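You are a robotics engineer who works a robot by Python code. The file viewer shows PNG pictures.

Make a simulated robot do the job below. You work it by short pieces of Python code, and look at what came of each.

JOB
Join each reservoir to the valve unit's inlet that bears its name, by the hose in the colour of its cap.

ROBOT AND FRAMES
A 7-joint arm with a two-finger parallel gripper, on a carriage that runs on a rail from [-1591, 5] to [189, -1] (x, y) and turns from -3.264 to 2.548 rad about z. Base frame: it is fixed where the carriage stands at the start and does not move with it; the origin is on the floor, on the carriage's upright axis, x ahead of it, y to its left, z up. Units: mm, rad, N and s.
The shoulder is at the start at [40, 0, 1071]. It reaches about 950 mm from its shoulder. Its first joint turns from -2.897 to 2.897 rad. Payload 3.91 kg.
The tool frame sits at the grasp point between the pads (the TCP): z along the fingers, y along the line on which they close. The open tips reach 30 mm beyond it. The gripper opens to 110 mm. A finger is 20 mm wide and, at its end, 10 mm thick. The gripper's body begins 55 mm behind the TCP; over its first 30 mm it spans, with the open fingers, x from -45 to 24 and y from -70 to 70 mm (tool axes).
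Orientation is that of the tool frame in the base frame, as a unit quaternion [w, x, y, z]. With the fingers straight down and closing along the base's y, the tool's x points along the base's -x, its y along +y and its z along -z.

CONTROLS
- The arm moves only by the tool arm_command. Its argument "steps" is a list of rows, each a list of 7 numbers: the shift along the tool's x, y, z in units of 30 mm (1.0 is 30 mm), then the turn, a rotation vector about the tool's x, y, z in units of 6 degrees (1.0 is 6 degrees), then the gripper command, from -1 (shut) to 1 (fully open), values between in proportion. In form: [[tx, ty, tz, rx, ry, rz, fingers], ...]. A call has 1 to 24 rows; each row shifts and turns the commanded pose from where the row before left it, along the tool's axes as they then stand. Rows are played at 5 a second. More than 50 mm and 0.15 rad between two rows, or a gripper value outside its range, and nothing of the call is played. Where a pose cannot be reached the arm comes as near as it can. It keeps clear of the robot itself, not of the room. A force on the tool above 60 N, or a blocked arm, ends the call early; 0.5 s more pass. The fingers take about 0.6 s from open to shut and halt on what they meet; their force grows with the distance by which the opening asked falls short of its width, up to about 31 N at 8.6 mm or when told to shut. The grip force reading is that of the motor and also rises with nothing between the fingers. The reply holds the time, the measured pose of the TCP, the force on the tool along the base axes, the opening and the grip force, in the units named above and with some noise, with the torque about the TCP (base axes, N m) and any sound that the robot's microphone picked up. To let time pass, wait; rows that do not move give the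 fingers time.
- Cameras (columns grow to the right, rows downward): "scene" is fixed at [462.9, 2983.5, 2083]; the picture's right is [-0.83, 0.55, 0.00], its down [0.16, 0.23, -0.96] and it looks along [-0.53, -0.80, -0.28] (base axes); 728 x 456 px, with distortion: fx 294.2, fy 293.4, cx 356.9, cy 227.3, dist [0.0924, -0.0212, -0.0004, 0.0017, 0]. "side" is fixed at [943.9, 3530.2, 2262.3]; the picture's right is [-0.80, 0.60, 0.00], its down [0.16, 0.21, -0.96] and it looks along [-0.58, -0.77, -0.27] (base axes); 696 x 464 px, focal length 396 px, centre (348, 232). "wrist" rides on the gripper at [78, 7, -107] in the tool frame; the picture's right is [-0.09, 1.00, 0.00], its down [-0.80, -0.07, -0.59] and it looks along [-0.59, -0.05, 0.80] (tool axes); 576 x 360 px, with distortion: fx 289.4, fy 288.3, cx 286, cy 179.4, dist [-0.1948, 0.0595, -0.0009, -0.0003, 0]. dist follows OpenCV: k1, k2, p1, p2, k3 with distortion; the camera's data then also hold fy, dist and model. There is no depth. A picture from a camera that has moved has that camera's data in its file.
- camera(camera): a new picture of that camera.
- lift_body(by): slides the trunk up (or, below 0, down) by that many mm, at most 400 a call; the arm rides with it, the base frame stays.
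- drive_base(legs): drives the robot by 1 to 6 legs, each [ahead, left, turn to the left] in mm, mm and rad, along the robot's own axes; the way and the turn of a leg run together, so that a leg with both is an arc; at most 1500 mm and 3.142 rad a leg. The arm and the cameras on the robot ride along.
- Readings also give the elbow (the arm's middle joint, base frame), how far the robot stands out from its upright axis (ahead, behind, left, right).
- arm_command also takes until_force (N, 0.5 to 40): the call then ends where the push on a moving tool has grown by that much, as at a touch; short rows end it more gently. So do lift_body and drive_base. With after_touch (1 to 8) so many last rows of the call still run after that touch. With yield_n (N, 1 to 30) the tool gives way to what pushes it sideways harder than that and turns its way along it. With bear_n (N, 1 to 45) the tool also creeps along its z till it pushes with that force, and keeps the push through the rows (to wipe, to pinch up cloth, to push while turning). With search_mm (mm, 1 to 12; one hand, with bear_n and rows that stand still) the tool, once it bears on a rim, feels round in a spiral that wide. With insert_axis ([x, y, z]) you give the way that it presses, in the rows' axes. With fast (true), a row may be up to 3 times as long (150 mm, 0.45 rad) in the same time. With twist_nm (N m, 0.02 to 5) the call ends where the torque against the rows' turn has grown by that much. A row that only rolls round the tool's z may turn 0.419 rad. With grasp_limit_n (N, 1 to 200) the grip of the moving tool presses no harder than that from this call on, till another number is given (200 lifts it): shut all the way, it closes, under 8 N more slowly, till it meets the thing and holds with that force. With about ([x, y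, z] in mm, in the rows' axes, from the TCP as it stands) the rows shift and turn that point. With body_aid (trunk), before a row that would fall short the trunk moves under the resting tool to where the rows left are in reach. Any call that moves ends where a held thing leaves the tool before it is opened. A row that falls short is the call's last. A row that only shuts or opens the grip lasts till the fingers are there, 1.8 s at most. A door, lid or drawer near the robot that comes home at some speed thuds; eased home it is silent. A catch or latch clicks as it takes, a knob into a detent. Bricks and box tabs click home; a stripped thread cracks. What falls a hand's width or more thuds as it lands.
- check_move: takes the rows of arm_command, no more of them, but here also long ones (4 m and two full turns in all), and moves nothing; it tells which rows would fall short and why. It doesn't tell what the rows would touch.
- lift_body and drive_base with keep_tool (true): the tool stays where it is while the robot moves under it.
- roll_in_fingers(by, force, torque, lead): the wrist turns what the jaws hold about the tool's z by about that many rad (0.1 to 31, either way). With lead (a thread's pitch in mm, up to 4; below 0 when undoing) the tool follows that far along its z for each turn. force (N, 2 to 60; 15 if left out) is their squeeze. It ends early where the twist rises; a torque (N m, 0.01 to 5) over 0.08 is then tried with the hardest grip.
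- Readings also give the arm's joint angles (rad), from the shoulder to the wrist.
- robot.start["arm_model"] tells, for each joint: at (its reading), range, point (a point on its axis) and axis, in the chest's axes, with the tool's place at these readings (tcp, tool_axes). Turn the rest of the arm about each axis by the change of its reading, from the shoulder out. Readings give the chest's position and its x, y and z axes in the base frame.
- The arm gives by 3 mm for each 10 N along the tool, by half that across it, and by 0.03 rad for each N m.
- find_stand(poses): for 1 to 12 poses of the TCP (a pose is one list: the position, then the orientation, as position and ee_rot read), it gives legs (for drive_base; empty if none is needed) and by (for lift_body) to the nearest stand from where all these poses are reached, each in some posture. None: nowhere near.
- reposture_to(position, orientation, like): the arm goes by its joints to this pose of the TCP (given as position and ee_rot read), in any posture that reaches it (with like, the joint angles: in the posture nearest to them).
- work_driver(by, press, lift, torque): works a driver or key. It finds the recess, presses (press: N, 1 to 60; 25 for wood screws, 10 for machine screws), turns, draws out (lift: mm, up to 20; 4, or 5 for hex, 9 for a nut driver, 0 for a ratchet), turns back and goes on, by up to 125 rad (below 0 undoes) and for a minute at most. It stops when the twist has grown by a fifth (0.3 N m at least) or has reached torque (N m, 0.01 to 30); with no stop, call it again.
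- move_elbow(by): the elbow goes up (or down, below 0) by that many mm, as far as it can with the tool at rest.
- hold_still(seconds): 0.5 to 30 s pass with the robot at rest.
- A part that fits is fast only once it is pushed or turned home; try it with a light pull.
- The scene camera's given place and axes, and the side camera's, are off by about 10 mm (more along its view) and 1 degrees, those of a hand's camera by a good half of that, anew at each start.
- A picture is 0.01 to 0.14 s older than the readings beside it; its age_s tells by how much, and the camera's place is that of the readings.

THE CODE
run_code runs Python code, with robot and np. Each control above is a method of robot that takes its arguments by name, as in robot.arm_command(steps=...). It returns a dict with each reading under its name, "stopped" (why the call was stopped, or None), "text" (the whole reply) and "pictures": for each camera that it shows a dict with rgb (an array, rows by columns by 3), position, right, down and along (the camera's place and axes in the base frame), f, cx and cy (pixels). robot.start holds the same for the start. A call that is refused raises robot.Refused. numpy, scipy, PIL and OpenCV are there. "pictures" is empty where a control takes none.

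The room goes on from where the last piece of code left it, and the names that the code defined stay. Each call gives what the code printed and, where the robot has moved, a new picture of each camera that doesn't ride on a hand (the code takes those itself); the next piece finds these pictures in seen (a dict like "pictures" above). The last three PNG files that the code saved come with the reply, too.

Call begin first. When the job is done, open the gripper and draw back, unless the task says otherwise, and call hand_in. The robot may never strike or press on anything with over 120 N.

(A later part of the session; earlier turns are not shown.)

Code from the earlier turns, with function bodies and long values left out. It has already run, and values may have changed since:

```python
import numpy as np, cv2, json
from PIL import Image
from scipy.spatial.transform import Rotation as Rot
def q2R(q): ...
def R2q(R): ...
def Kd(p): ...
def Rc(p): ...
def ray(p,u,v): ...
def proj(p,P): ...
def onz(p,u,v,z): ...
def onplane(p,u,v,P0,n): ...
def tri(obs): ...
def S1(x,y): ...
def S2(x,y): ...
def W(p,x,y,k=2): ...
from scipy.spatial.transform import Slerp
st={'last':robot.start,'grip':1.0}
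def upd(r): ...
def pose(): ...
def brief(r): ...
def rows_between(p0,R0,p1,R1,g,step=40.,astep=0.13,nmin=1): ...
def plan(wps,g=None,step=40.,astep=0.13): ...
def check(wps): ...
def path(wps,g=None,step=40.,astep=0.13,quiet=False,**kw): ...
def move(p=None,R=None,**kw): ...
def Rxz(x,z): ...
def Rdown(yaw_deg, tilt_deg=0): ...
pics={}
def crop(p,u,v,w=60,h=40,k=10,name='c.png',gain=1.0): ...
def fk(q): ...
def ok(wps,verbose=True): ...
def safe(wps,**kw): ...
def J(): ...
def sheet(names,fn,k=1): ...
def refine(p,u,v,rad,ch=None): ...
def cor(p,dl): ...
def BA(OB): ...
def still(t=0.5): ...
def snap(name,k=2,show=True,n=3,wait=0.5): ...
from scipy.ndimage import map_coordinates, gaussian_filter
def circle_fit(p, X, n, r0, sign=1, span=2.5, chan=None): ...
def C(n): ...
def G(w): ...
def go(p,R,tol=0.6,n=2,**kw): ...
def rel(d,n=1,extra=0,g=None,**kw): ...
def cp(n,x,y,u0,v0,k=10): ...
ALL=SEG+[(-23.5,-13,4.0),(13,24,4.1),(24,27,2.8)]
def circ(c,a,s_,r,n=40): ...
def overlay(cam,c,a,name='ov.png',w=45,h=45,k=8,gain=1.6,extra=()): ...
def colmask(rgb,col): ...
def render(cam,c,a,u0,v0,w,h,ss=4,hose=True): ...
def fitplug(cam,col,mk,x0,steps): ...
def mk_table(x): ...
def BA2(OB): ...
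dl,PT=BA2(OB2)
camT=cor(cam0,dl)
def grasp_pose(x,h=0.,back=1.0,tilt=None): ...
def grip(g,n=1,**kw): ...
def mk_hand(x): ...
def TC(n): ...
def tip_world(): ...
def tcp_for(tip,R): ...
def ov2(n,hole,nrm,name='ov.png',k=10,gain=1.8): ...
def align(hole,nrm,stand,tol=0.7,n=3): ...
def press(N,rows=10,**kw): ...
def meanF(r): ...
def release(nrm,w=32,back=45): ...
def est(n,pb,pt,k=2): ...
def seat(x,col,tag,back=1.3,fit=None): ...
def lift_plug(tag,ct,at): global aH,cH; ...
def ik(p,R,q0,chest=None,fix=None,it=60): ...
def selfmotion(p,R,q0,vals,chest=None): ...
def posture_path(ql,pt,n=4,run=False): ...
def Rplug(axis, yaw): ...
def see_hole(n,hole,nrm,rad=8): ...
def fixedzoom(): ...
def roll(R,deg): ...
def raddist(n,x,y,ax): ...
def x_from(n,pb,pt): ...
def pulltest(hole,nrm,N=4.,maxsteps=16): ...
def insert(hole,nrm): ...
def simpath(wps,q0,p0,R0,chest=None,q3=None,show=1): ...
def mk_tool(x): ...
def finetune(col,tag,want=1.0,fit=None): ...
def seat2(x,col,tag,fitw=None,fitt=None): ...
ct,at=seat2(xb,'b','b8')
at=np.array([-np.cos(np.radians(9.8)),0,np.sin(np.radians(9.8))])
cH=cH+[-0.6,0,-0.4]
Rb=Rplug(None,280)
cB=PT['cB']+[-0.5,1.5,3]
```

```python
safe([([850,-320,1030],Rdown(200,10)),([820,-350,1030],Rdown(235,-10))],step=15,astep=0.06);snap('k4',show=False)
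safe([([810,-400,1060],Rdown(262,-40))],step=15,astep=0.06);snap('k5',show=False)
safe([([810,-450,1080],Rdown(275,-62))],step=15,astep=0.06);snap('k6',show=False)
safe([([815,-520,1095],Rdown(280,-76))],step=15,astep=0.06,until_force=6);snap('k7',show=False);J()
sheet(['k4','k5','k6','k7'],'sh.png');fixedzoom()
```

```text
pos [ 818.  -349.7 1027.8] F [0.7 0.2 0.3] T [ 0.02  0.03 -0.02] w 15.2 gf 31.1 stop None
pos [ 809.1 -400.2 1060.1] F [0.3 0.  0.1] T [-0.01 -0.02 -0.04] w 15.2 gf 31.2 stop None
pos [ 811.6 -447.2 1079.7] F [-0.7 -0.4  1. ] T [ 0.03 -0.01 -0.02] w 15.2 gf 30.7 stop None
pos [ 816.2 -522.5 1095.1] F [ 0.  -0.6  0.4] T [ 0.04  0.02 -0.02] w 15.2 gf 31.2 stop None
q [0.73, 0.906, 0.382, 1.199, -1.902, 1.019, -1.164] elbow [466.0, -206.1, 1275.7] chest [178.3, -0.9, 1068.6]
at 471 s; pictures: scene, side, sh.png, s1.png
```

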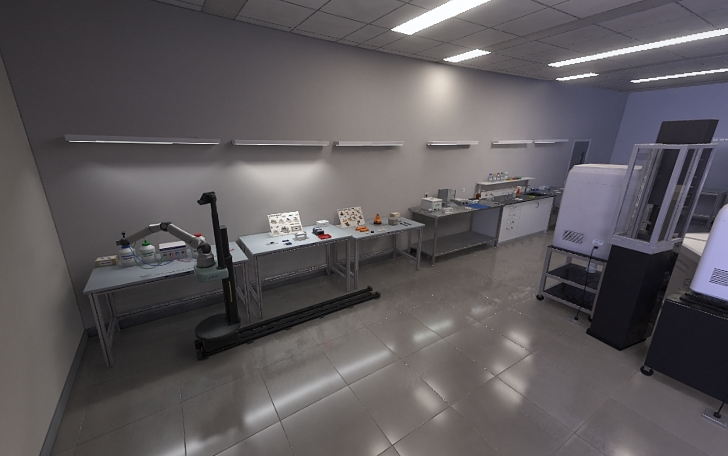

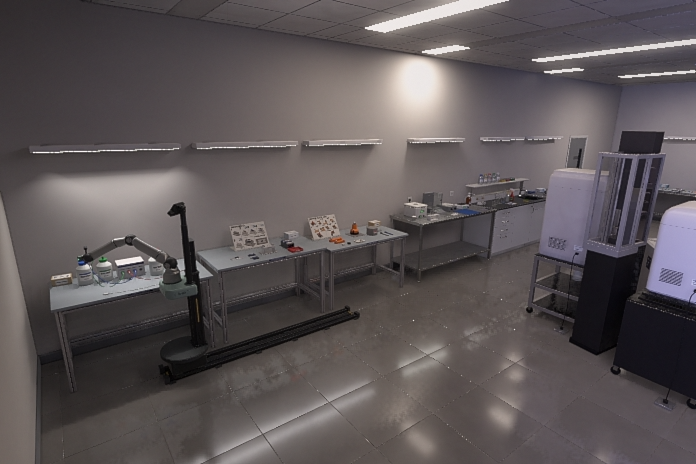

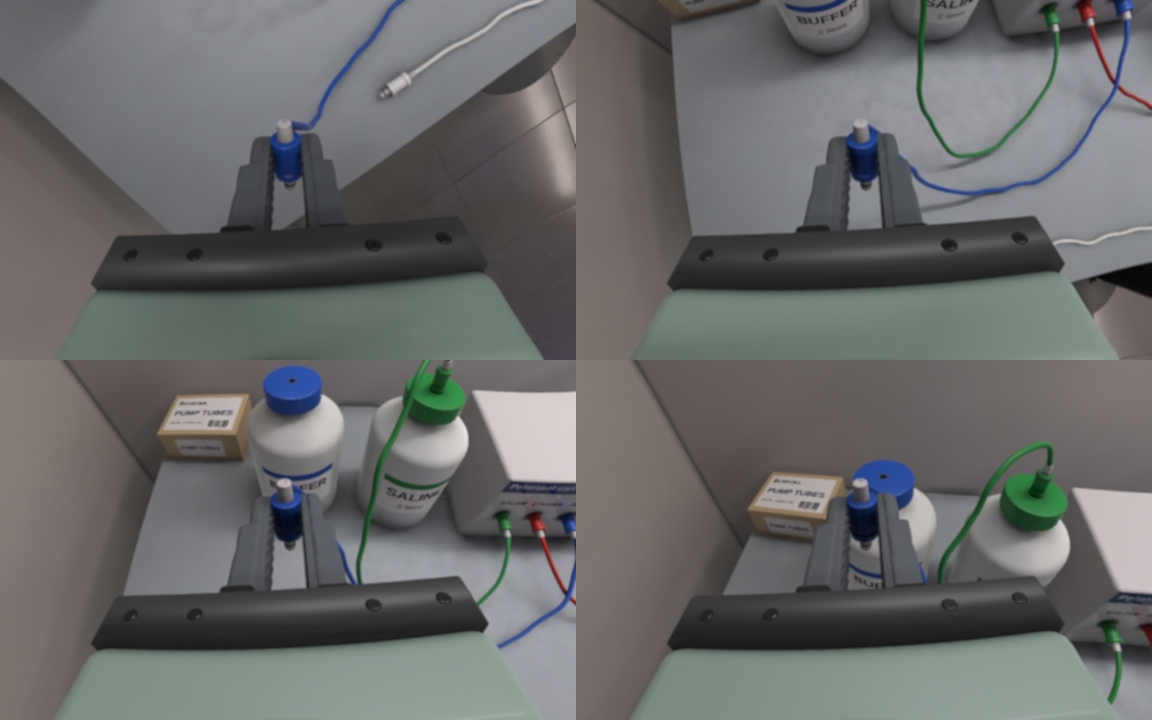

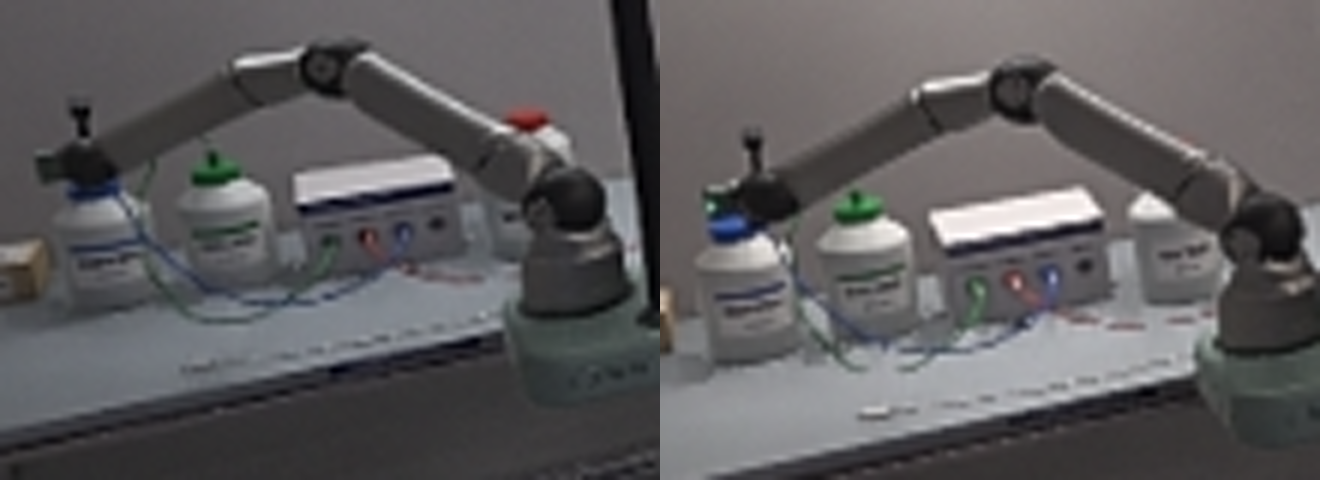

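```python
safe([([810,-430,1070],Rdown(272,-50)),([830,-350,1020],Rdown(235,-10)),([880,-330,980],Rdown(190,10))],step=25,astep=0.08);snap('k8',show=False)
safe([([880,-350,900],Rdown(185,10)),([875,-360,850],Rdown(180,10))],step=12,astep=0.06);snap('k9',show=False);J()
r=path([([875,-360,828],None)],step=2,until_force=3);snap('k10',show=False)
sheet(['k8','k9','k10'],'sh.png')
```

```text
pos [ 878.9 -330.3  979. ] F [0.5 0.3 0.1] T [ 0.01  0.02 -0.03] w 15.2 gf 31.4 stop None
pos [ 874.6 -358.5  850.1] F [-0.4 -0.1  0.5] T [ 0.    0.   -0.01] w 15.2 gf 31.9 stop None
q [0.759, 1.321, 0.733, 0.742, -0.696, 1.098, -0.288] elbow [507.8, -242.7, 1135.2] chest [179.5, -0.7, 1068.9]
pos [ 874.1 -358.6  838.1] F [0.4 1.  2.1] T [ 0.06 -0.02 -0.01] w 15.2 gf 31.4 stop stopped in row 10: the force on the tool changed by as much as was asked; the commanded pose now lies on the row's line, as far along as the tool got
at 484 s; pictures: scene, side, sh.png
```

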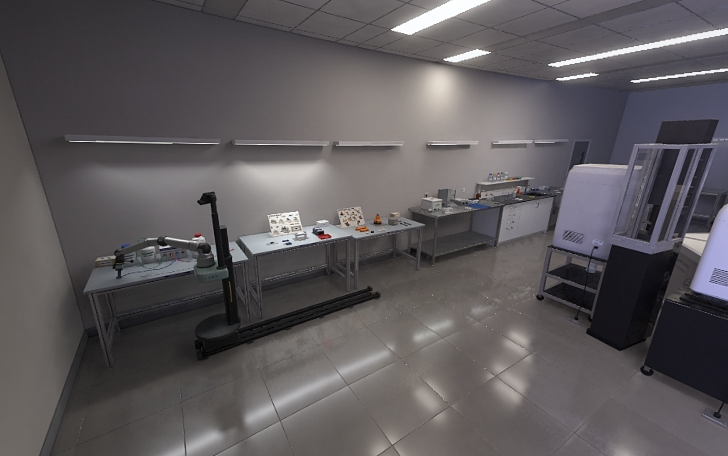

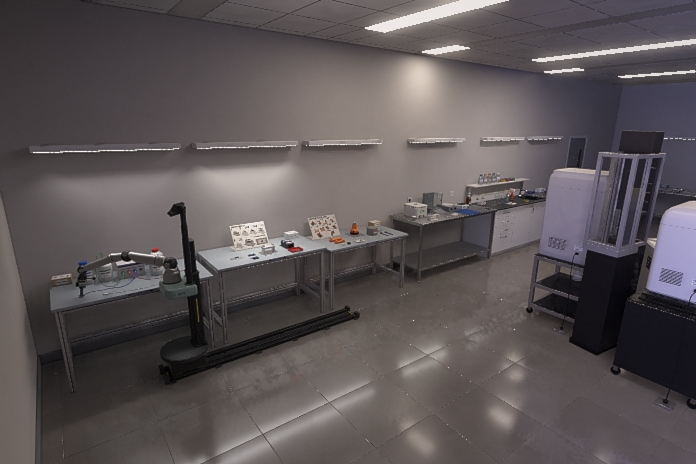

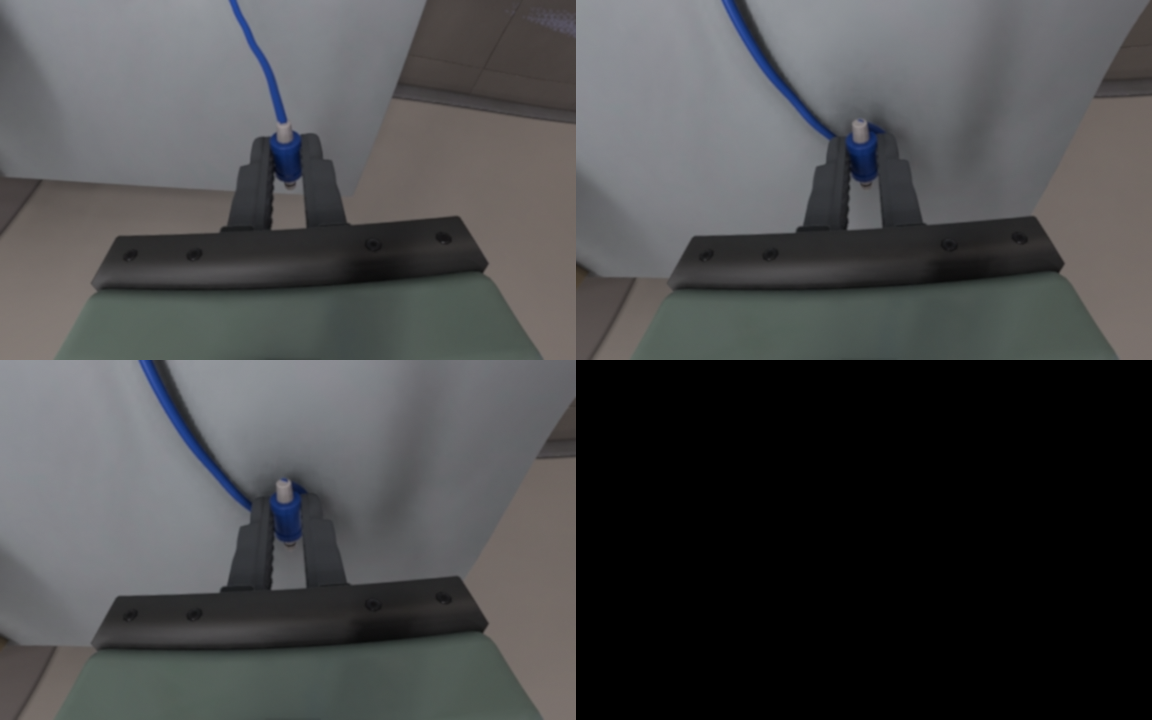

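```python
safe([([875,-355,990],Rdown(185,10))],step=20);snap('k11',show=False)
safe([([790,-290,1010],Rdown(200,10))],step=20);snap('k12',show=False)
safe([([850,-265,890],Rdown(200,10)),([905,-250,850],Rdown(198,10))],step=10);snap('k13',show=False);J()
sheet(['k11','k12','k13'],'sh.png');fixedzoom()
```

```text
pos [ 872.7 -355.3  989.6] F [-0.4 -0.1 -0.7] T [-0.02 -0.02  0.  ] w 15.2 gf 31.1 stop None
pos [ 791.1 -287.9 1010.1] F [-0.4  0.9 -0.5] T [-0.01 -0.01  0.01] w 15.2 gf 31.3 stop None
pos [ 905.9 -254.   852.2] F [ 0.4 -1.5  2.2] T [0.   0.02 0.04] w 15.2 gf 30.8 stop None
q [0.667, 1.283, 0.764, 0.862, -0.71, 1.061, -0.417] elbow [528.8, -209.2, 1150.2] chest [178.5, -0.5, 1068.6]
at 494 s; pictures: scene, side, sh.png, s1.png
```

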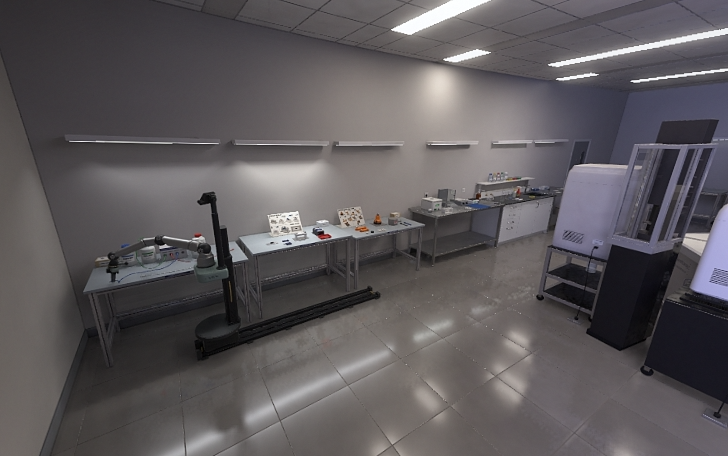

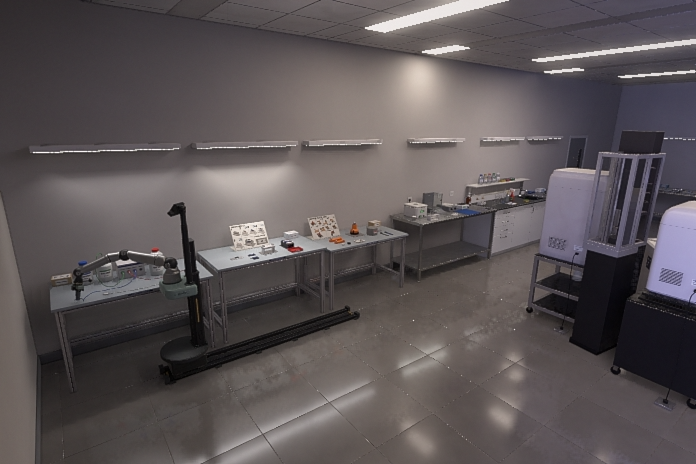

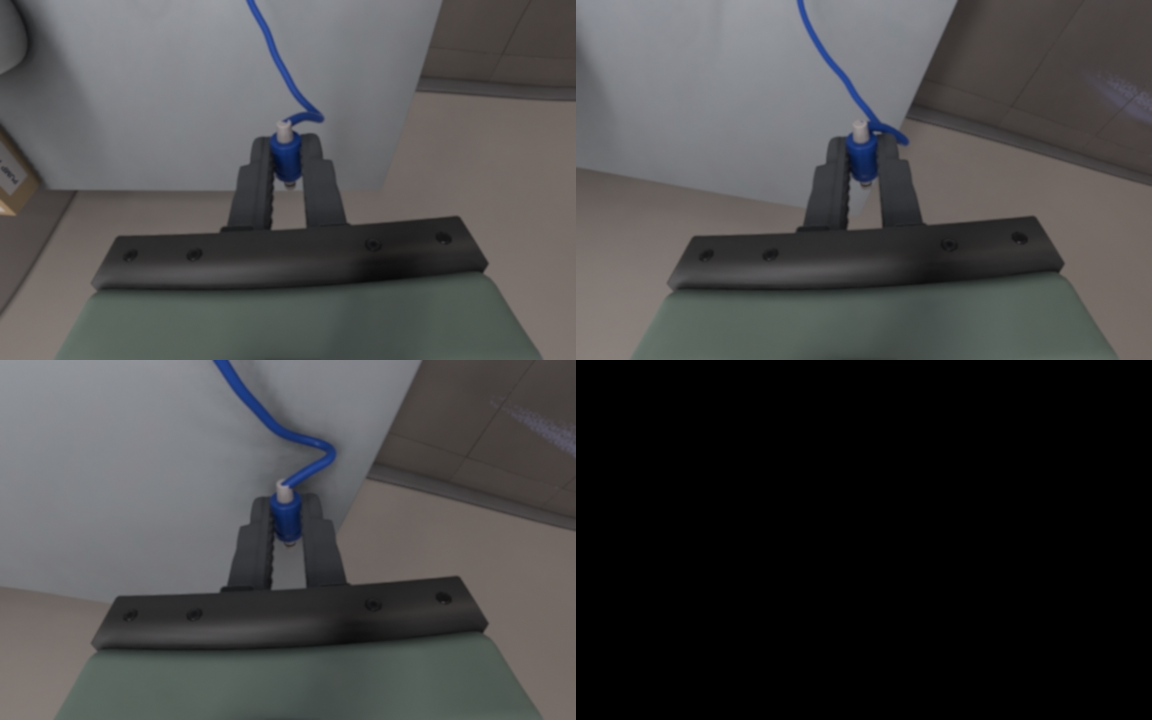

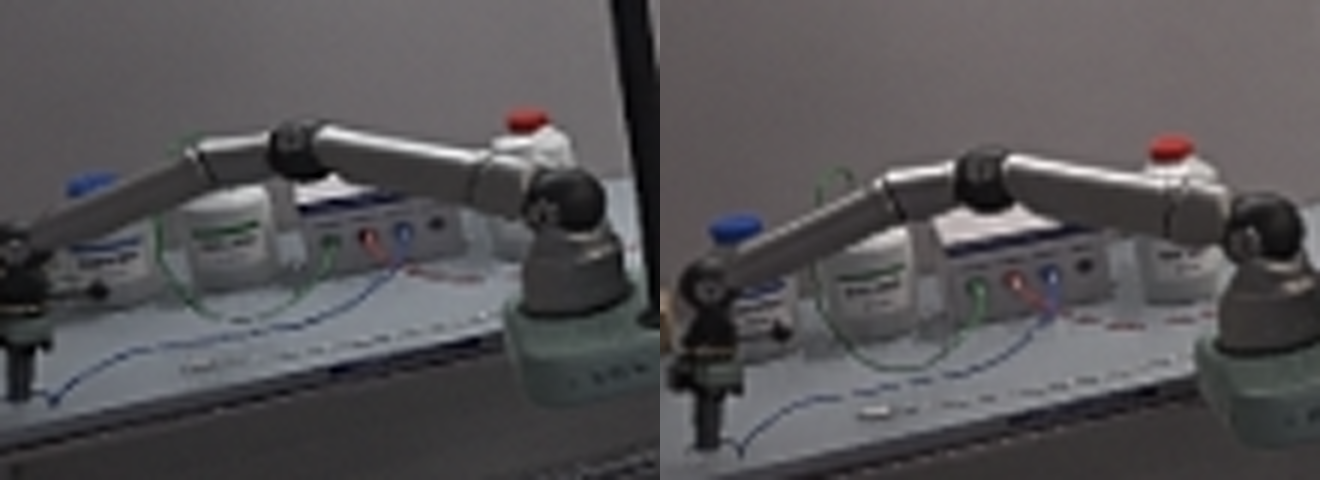

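```python
safe([([890,-250,980],Rdown(198,15)),([880,-235,1130],Rdown(200,30))],step=20);snap('k14',show=False);brief(st['last'])
safe([([885,-210,1165],Rdown(205,35))],step=5,until_force=2.5);snap('k15',show=False);brief(st['last']);J()
sheet(['k14','k15'],'sh.png');fixedzoom()
```

```text
pos [ 879.5 -235.3 1132. ] F [ 0.  -0.2 -0.1] T [ 0.03 -0.01  0.02] w 15.2 gf 30.8 stop None
pos [ 879.7 -235.3 1131.7] F [-0.1 -0.5 -0.8] T [ 0.02  0.   -0.04] w 15.2 gf 30.6 stop None
   > mean force: [-0.24, 0.31, -0.38]
pos [ 886.4 -208.  1164.1] F [-0.9 -0.8 -0.7] T [-0.01 -0.01  0.03] w 15.2 gf 30.7 stop None
pos [ 886.5 -207.9 1163.8] F [-0.8 -0.7 -0.7] T [-0.02  0.01 -0.03] w 15.2 gf 30.6 stop None
   > mean force: [-0.44, -0.5, -0.67]
q [0.951, 0.866, 1.126, 1.1, -0.459, 1.035, -0.536] elbow [416.5, -225.7, 1301.4] chest [179.3, -0.6, 1069.6]
at 501 s; pictures: scene, side, sh.png, s1.png
```

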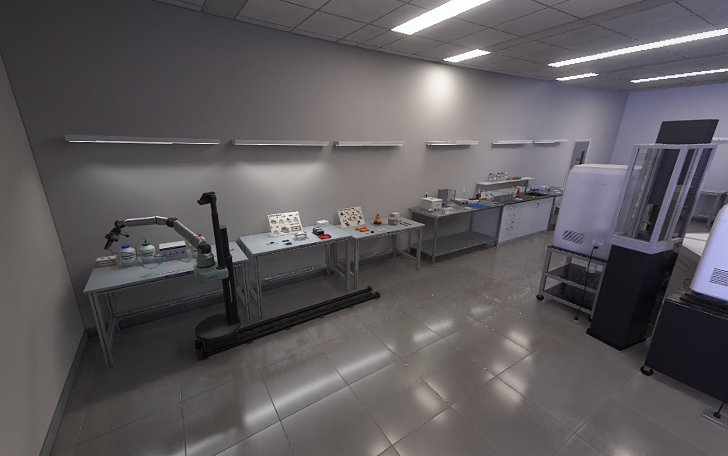

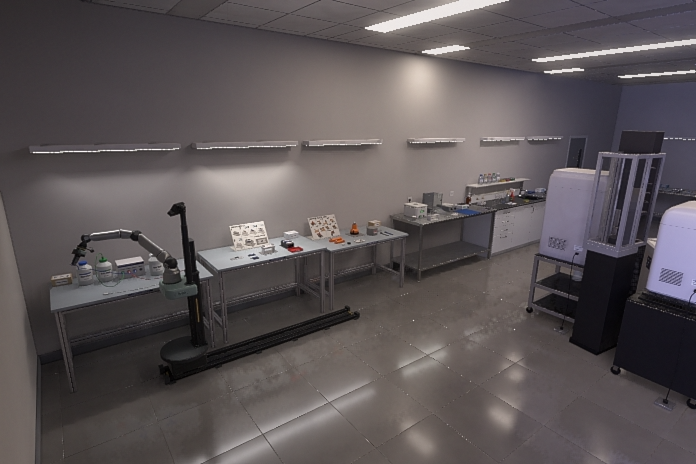

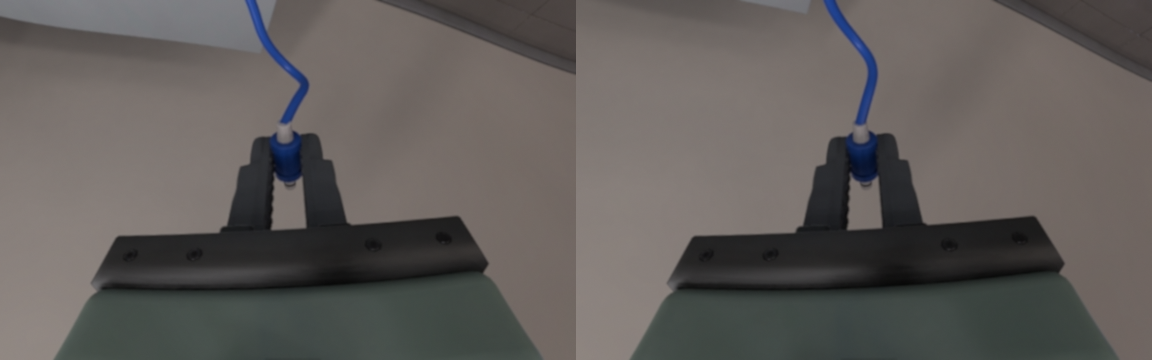

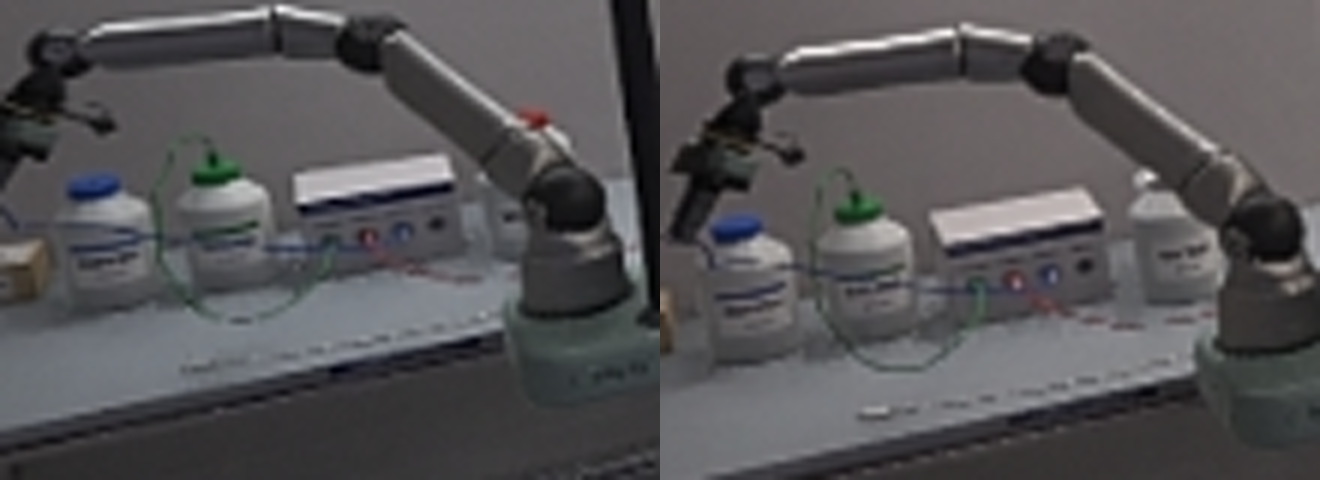

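```python
r=rel([5,4,3.5],n=4,until_force=2);brief(still())
RA=roll(Rdown(275,-88),85)
safe([([860,-290,1120],Rdown(198,22))],step=15);
safe([([835,-420,1110],Slerp([0,1],Rot.from_matrix([Rdown(198,22),RA]))(0.55).as_matrix()),([835,-490,1115],RA)],step=15,astep=0.07);snap('k16',show=False);J()
safe([([830,-510,1105],roll(Rdown(278,-85),40))],step=15,astep=0.06);snap('k17',show=False)
safe([([820,-530,1100],Rb)],step=15,astep=0.06);snap('k18',show=False);J()
sheet(['k16','k17','k18'],'sh.png');fixedzoom()
```

```text
pos [ 891.4 -204.2 1165.5] F [ 0.2 -1.  -0.9] T [-0.02  0.02 -0.03] w 15.2 gf 30.5 stop None
   > mean force: [-0.48, -0.15, -0.74]
pos [ 860.4 -289.5 1120.4] F [0.3 0.6 0.1] T [-0.02  0.    0.  ] w 15.2 gf 31.1 stop None
pos [ 836.  -490.1 1113.1] F [ 0.5 -0.2 -1.4] T [ 0.    0.03 -0.01] w 15.2 gf 30.6 stop None
q [0.489, 0.946, 0.089, 1.127, -1.869, 1.126, 0.454] elbow [512.2, -150.9, 1261.8] chest [178.1, -1.1, 1069.6]
pos [ 829.9 -510.4 1105.2] F [ 0.6 -0.6 -0.2] T [ 0.   -0.02  0.01] w 15.2 gf 30.6 stop None
pos [ 821.2 -530.2 1099.5] F [ 0.1  0.  -0.7] T [ 0.03  0.01 -0.06] w 15.2 gf 30.8 stop None
q [0.525, 0.901, -0.002, 1.173, -1.78, 0.873, -1.056] elbow [496.1, -162.8, 1274.5] chest [178.5, -1.0, 1069.5]
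at 517 s; pictures: scene, side, sh.png, s1.png
```

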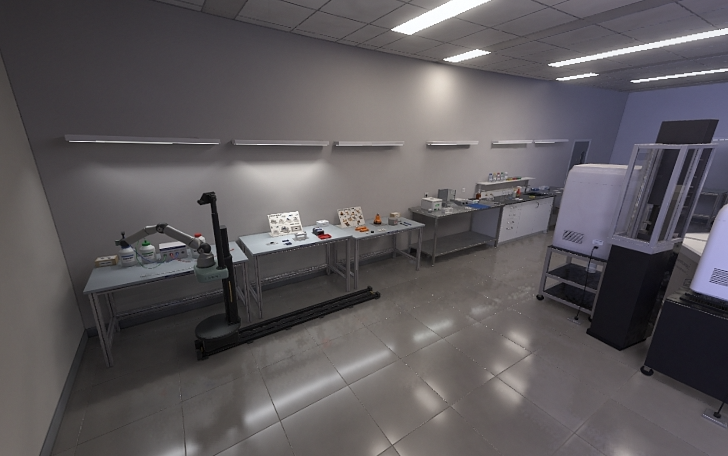

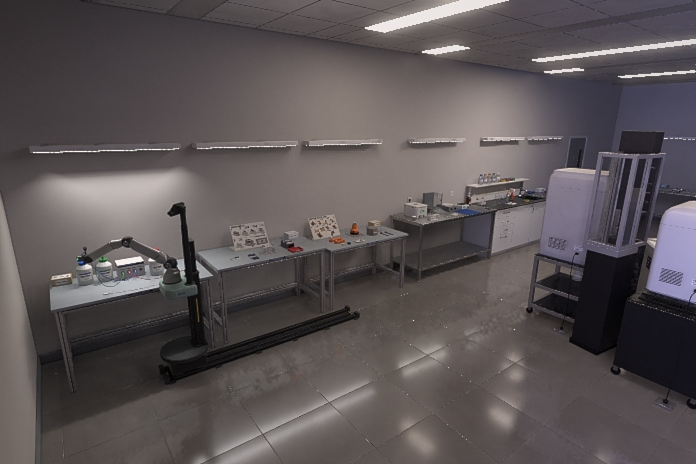

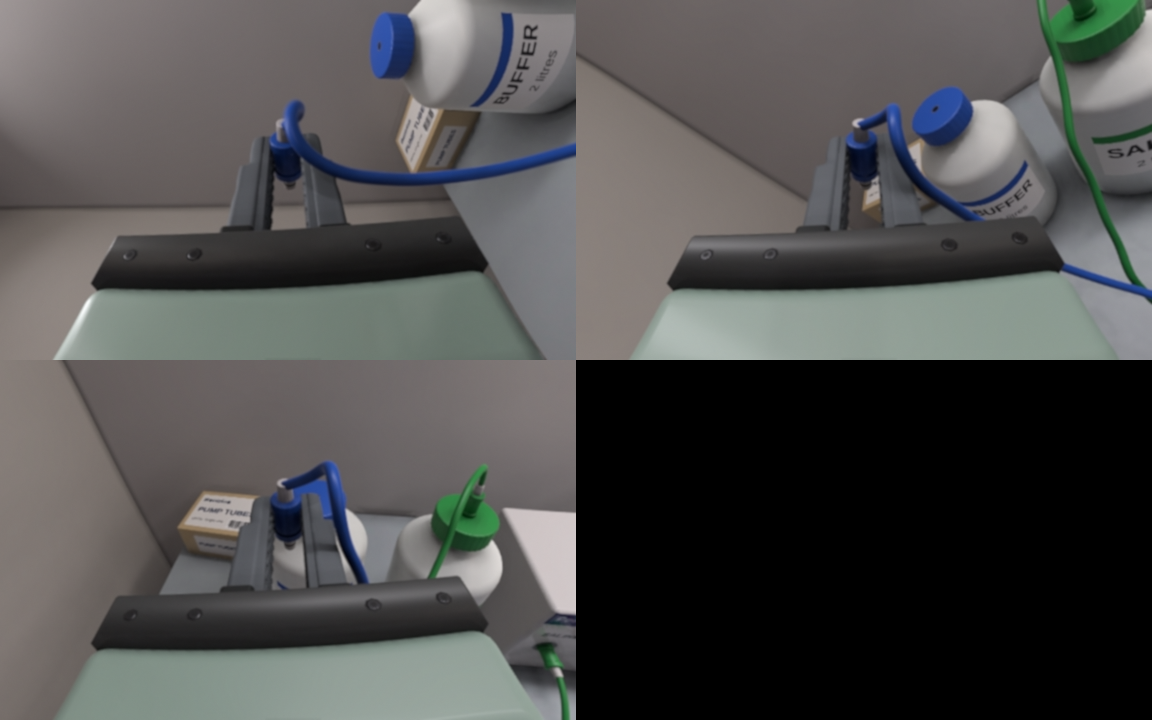

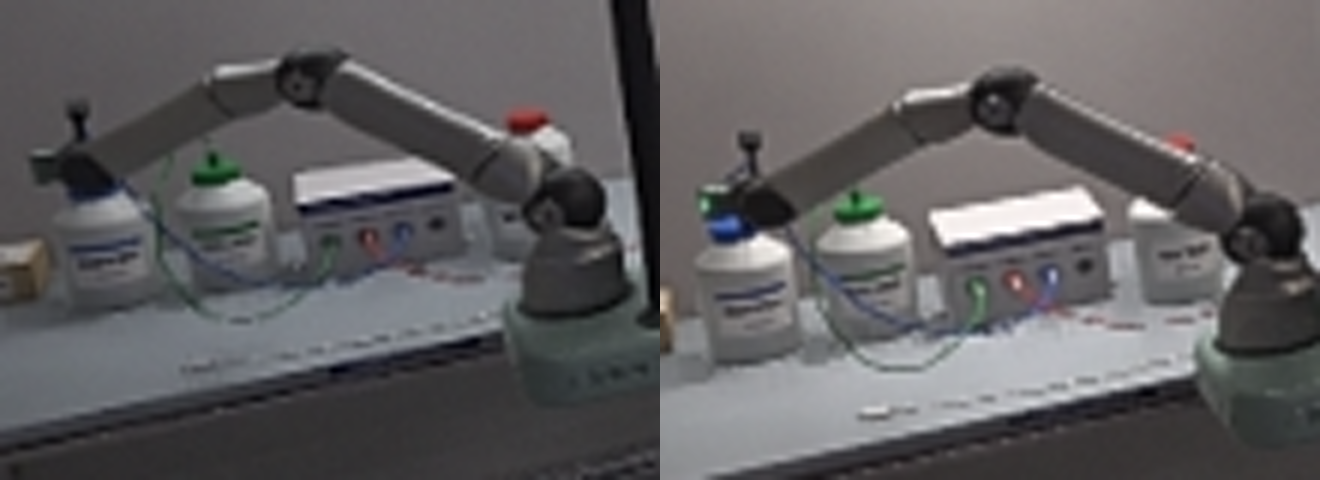

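```python
r=safe([(tcp_for(cB+[0,30,40],Rb),Rb),(tcp_for(cB+[0,0,30],Rb),Rb)],step=15,astep=.06,until_force=6);J()
go(tcp_for(cB+[0,0,13],Rb),Rb,step=8,until_force=5,n=1);brief(still())
snap('b12');print('tip-hole',tip_world()-cB);ov2('b12',cB,[0,0,1],k=7,gain=1.5)
```

```text
pos [ 816.  -655.3 1073.9] F [-0.3  0.1 -0.3] T [ 0.03  0.04 -0.01] w 15.2 gf 30.7 stop None
q [0.689, 1.199, 0.037, 0.646, -1.658, 0.721, -1.353] elbow [501.6, -234.9, 1170.0] chest [178.9, -2.1, 1068.6]
pos [ 818.8 -655.9 1057.4] F [0.5 0.5 0.2] T [ 0.02 -0.02 -0.04] w 15.2 gf 31.2 stop None
   > mean force: [-0.05, 0.02, -0.24]
tip-hole [ 0.903 -0.25  12.945]
crop origin 249 128
at 526 s; pictures: scene, side, b12.png, ov.png
```

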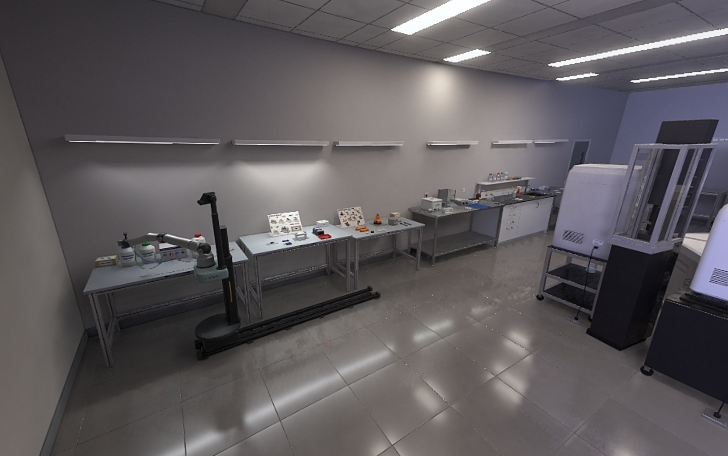

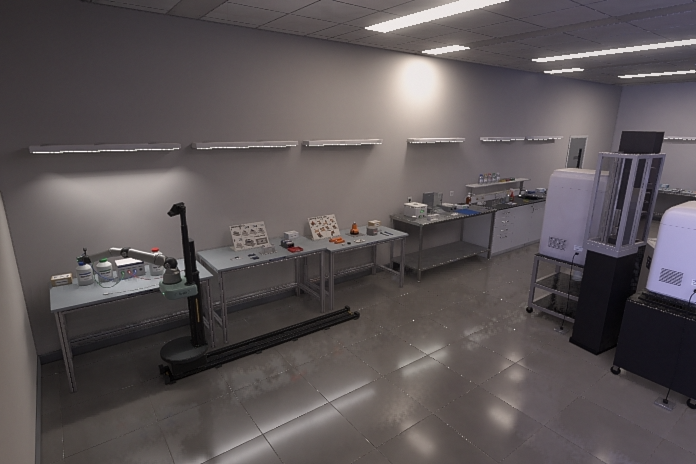

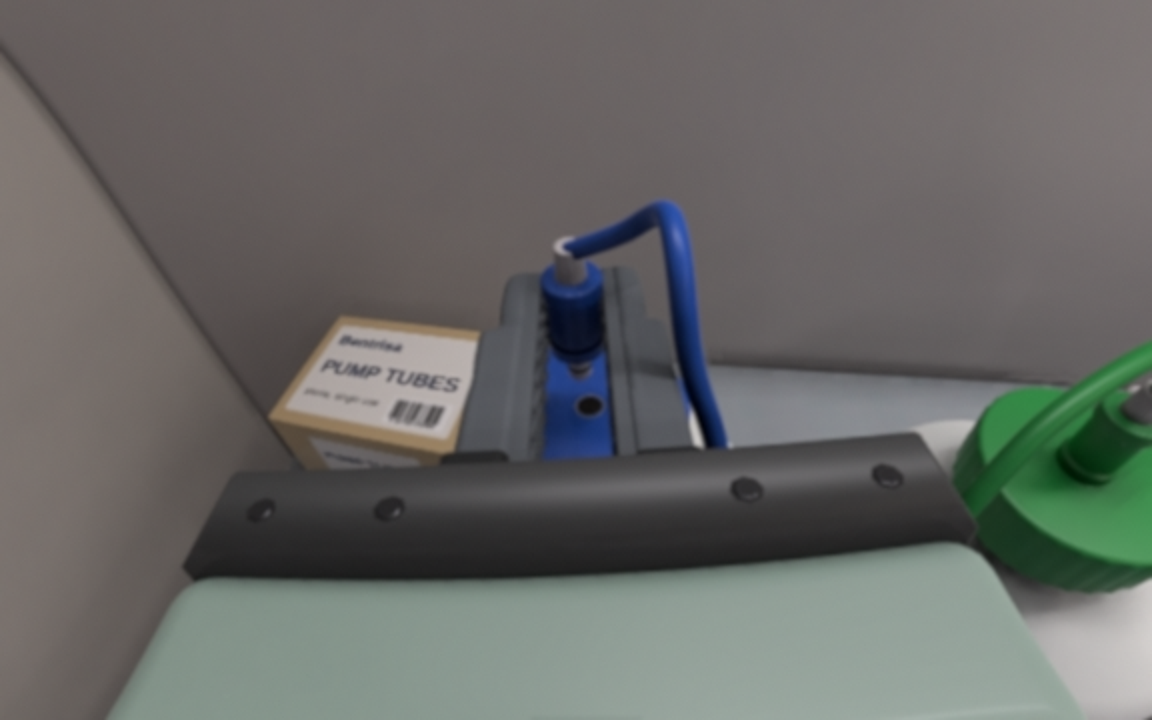

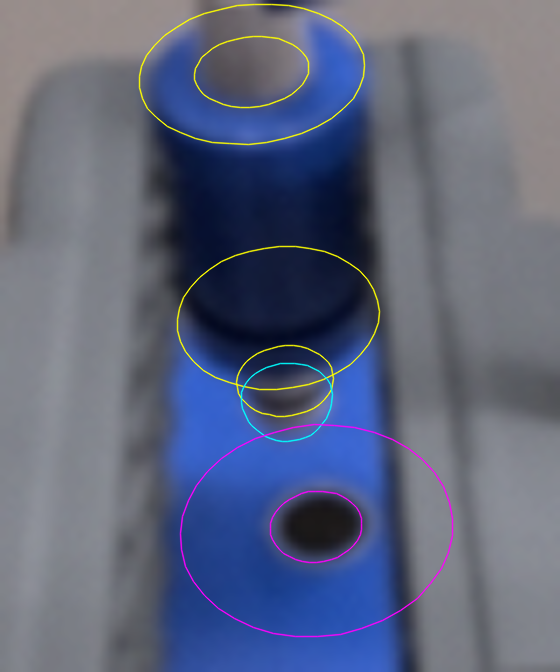

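```python
def CT(n):
    p=pics[n];q=dict(camT);q['rgb']=p['rgb'];q['position']=p['tcp']+p['R']@camT['position']
    for k in('right','down','along'): q[k]=p['R']@camT[k]
    return q
def see_hole(n,hole,nrm,rad=8):
    cam=CT(n);u,v=proj(C(n),hole)[0];u2,v2=refine(pics[n],u,v,rad)
    X=onplane(cam,u2,v2,hole,nrm);print('px',round(u2,1),round(v2,1),'hole seen - expected',X-hole);return X
hB2=see_hole('b12',cB,[0,0,1])
okB=insert(hB2,[0,0,1]) and pulltest(hB2,[0,0,1]);print(okB)
snap('b13');ov2('b13',hB2,[0,0,1],k=5)
```

```text
px 294.3 202.5 hole seen - expected [-1.007  0.362  0.   ]
tip-hole [-0.29  -0.438  6.063]
pos [ 817.2 -653.8 1041.4] F [-2.7  2.6  0.9] T [ 0.03  0.07 -0.04] w 15.2 gf 30.8 stop stopped in row 9: the force on the tool changed by as much as was asked; the commanded pose now lies on the row's line, as far along as the tool got
touch: tip-hole [ 0.042  1.414 -3.11 ]
pos [ 816.7 -653.1 1028.9] F [-2.4  1.2  2.4] T [ 0.04  0.13 -0.08] w 15.2 gf 30.8 stop stopped in row 10: it sank and bears again, or is held from two sides; the commanded pose is now the measured one
   > mean force: [-2.17, 2.01, 7.4]
   > heard: snap
   > stopped in row 10: it sank and bears again, or is held from two sides; the commanded pose is now the measured one
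search: tip-hole [  0.837  -0.103 -13.658]
pos [ 816.5 -652.9 1028.5] F [-1.9  2.5 14.8] T [-0.15  0.03 -0.04] w 15.2 gf 31.5 stop None
   > mean force: [-1.6, 2.44, 13.09]
press: tip-hole [  0.727  -0.28  -13.728]
pull (force, depth): [(14.1, -13.7), (11.6, -13.7), (8.3, -13.6), (5.5, -13.8), (4.4, -13.7), (3.8, -13.7), (2.5, -13.7), (-0.4, -13.7), (0.1, -13.7), (-1.6, -13.6), (-8.8, -13.6)]
True
crop origin 249 128
at 551 s; pictures: scene, side, b13.png, ov.png
```

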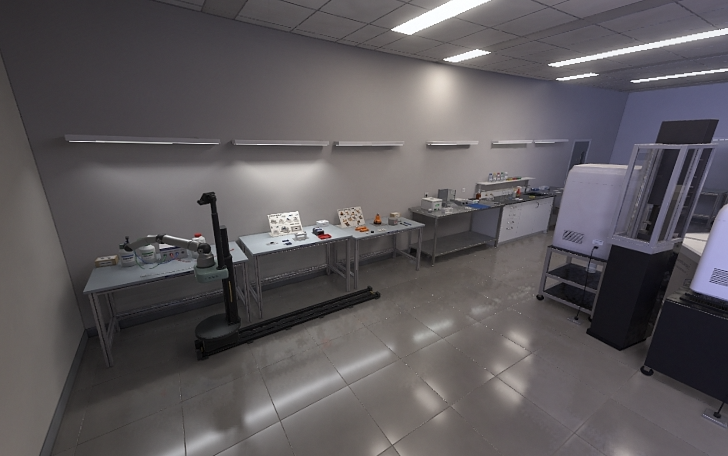

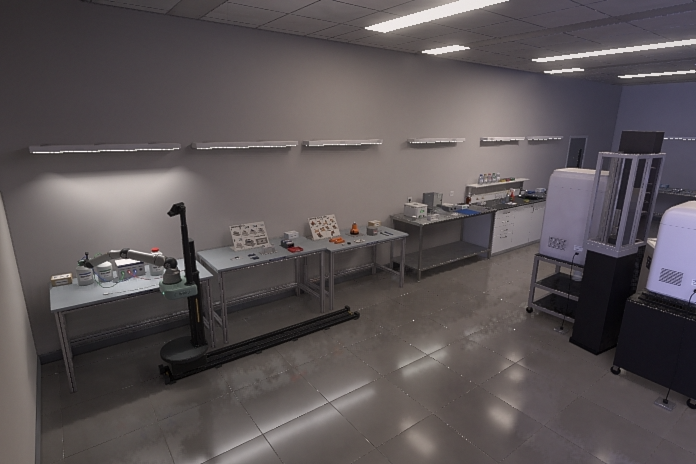

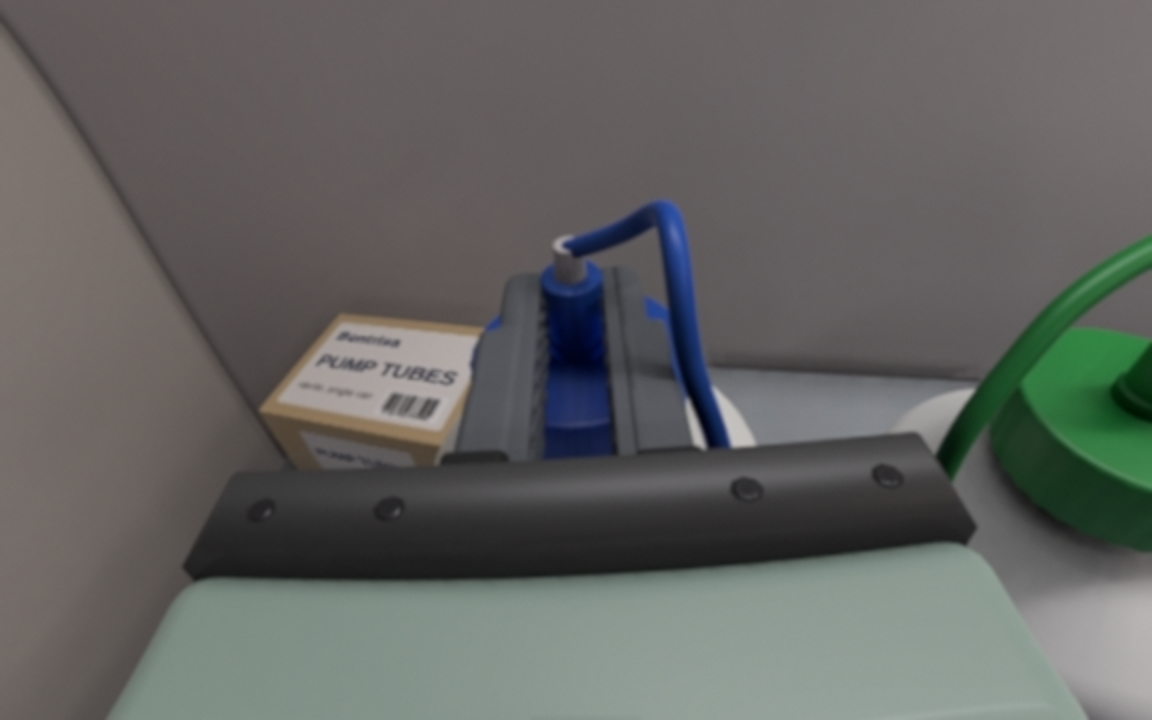

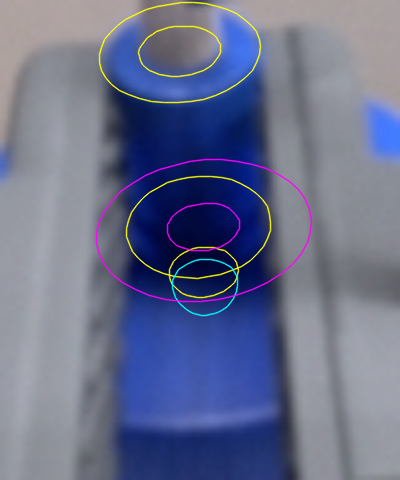

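```python
release([0,0,1],w=28,back=70);snap('b14',show=False)
r=safe([([830,-500,1075],Rdown(280,-72))],step=12,until_force=4);snap('b15',show=False)
sheet(['b14','b15'],'sh.png');fixedzoom()
```

```text
pos [ 817.4 -653.4 1028.5] F [0.5 0.  0.6] T [ 0.03  0.   -0.04] w 28.0 gf 0.0 stop None
   > mean force: [0.57, 0.17, 0.3]
pos [ 802.9 -584.2 1042.4] F [1.  0.1 0.7] T [ 0.02 -0.01 -0.01] w 28.0 gf 0.1 stop None
pos [ 831.1 -499.5 1075. ] F [-0.4  0.4  0.2] T [ 0.01 -0.03  0.02] w 28.2 gf 0.1 stop None
at 562 s; pictures: scene, side, sh.png, s1.png
```

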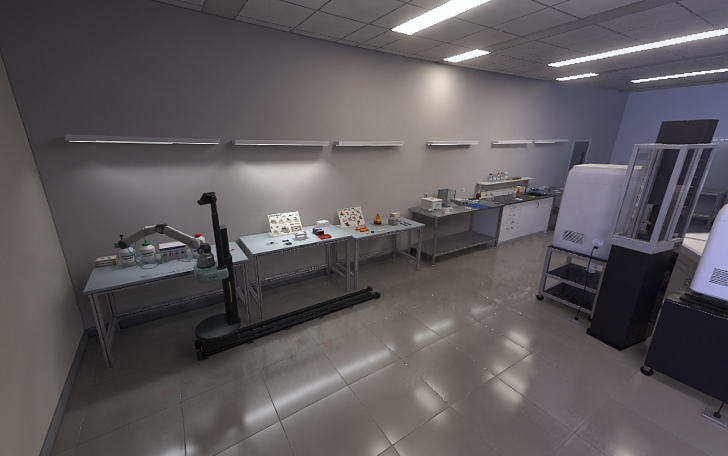

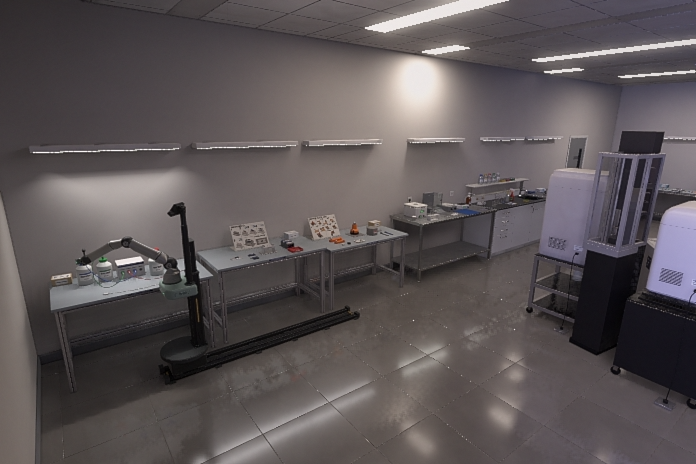

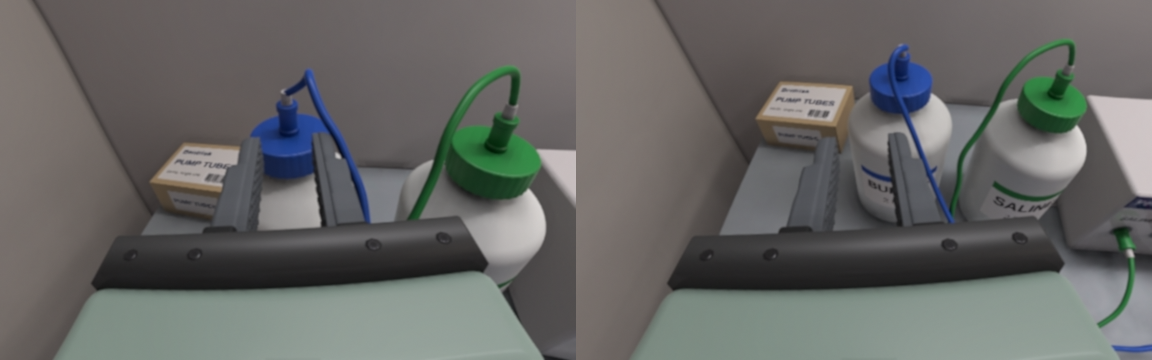

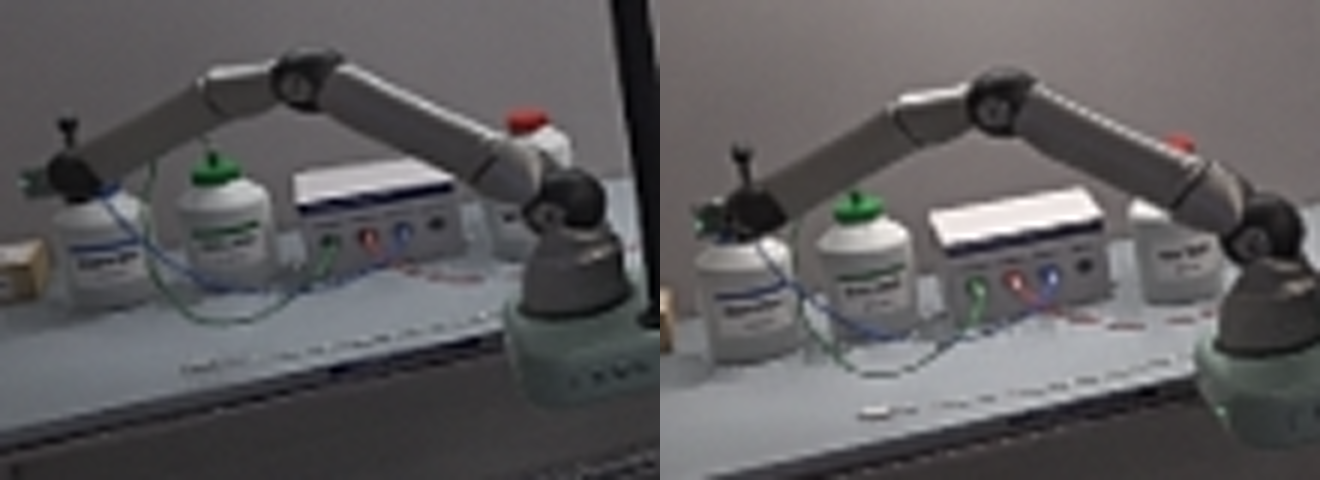

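```python
safe([([800,-400,1120],Rdown(260,-40)),([720,-300,1100],Rdown(200,0))])
pg,Rg=grasp_pose([703,-281,-2],55)
safe([(pg,Rg)],g=G(32));snap('w1');J()
_colmask=colmask;_render=render
def colmask(rgb,col):
    if col!='w': return _colmask(rgb,col)
    im=rgb.astype(float)+10;return (im[...,0]-im[...,2])/im.mean(2)*100
def render_w(cam,c,a,u0,v0,w,h,ss=4):
    im=np.zeros((h*ss,w*ss),np.uint8)
    f=lambda P_:(((proj(cam,P_)-[u0,v0]+.5)*ss-.5)*16).round().astype(np.int32)
    for s0,s1,r in ALL+[(-32,-23.5,2.7)]:
        cv2.fillConvexPoly(im,cv2.convexHull(f(np.vstack([circ(c,a,s0,r,24),circ(c,a,s1,r,24)]))),255,cv2.LINE_8,4)
    return gaussian_filter(cv2.resize(im.astype(np.float32)/255,(w,h),interpolation=cv2.INTER_AREA),1.0)
render=render_w
xw,e=fitplug(C('w1'),'w',mk_table,[703,-281,-2],[3,3,8]);print(xw,e)
a_=overlay(C('w1'),*mk_table(xw),name=None,k=5,gain=1.1)
d=colmask(pics['w1']['rgb'],'w');uv=proj(C('w1'),mk_table(xw)[0])[0]
b_=crop(np.repeat(np.clip(128+d*10,0,255)[...,None],3,2),uv[0],uv[1],45,45,5,None)[0]
Image.fromarray(np.hstack([a_,b_])).save('ov.png')
```

```text
pos [ 717.1 -302.1 1100.8] F [ 0.4 -0.1 -0.1] T [0.   0.01 0.02] w 28.2 gf 0.1 stop None
pos [ 701.  -279.   884.7] F [ 0.6 -0.4  1.3] T [-0.01  0.03 -0.04] w 32.0 gf 0.1 stop None
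q [0.756, 0.693, 0.265, 1.775, -0.145, 0.543, -0.415] elbow [424.5, -184.5, 1340.0] chest [179.4, -1.8, 1067.8]
[ 703.001 -281.659   -3.378] 0.012622143414757417
at 568 s; pictures: scene, side, w1.png, ov.png
```

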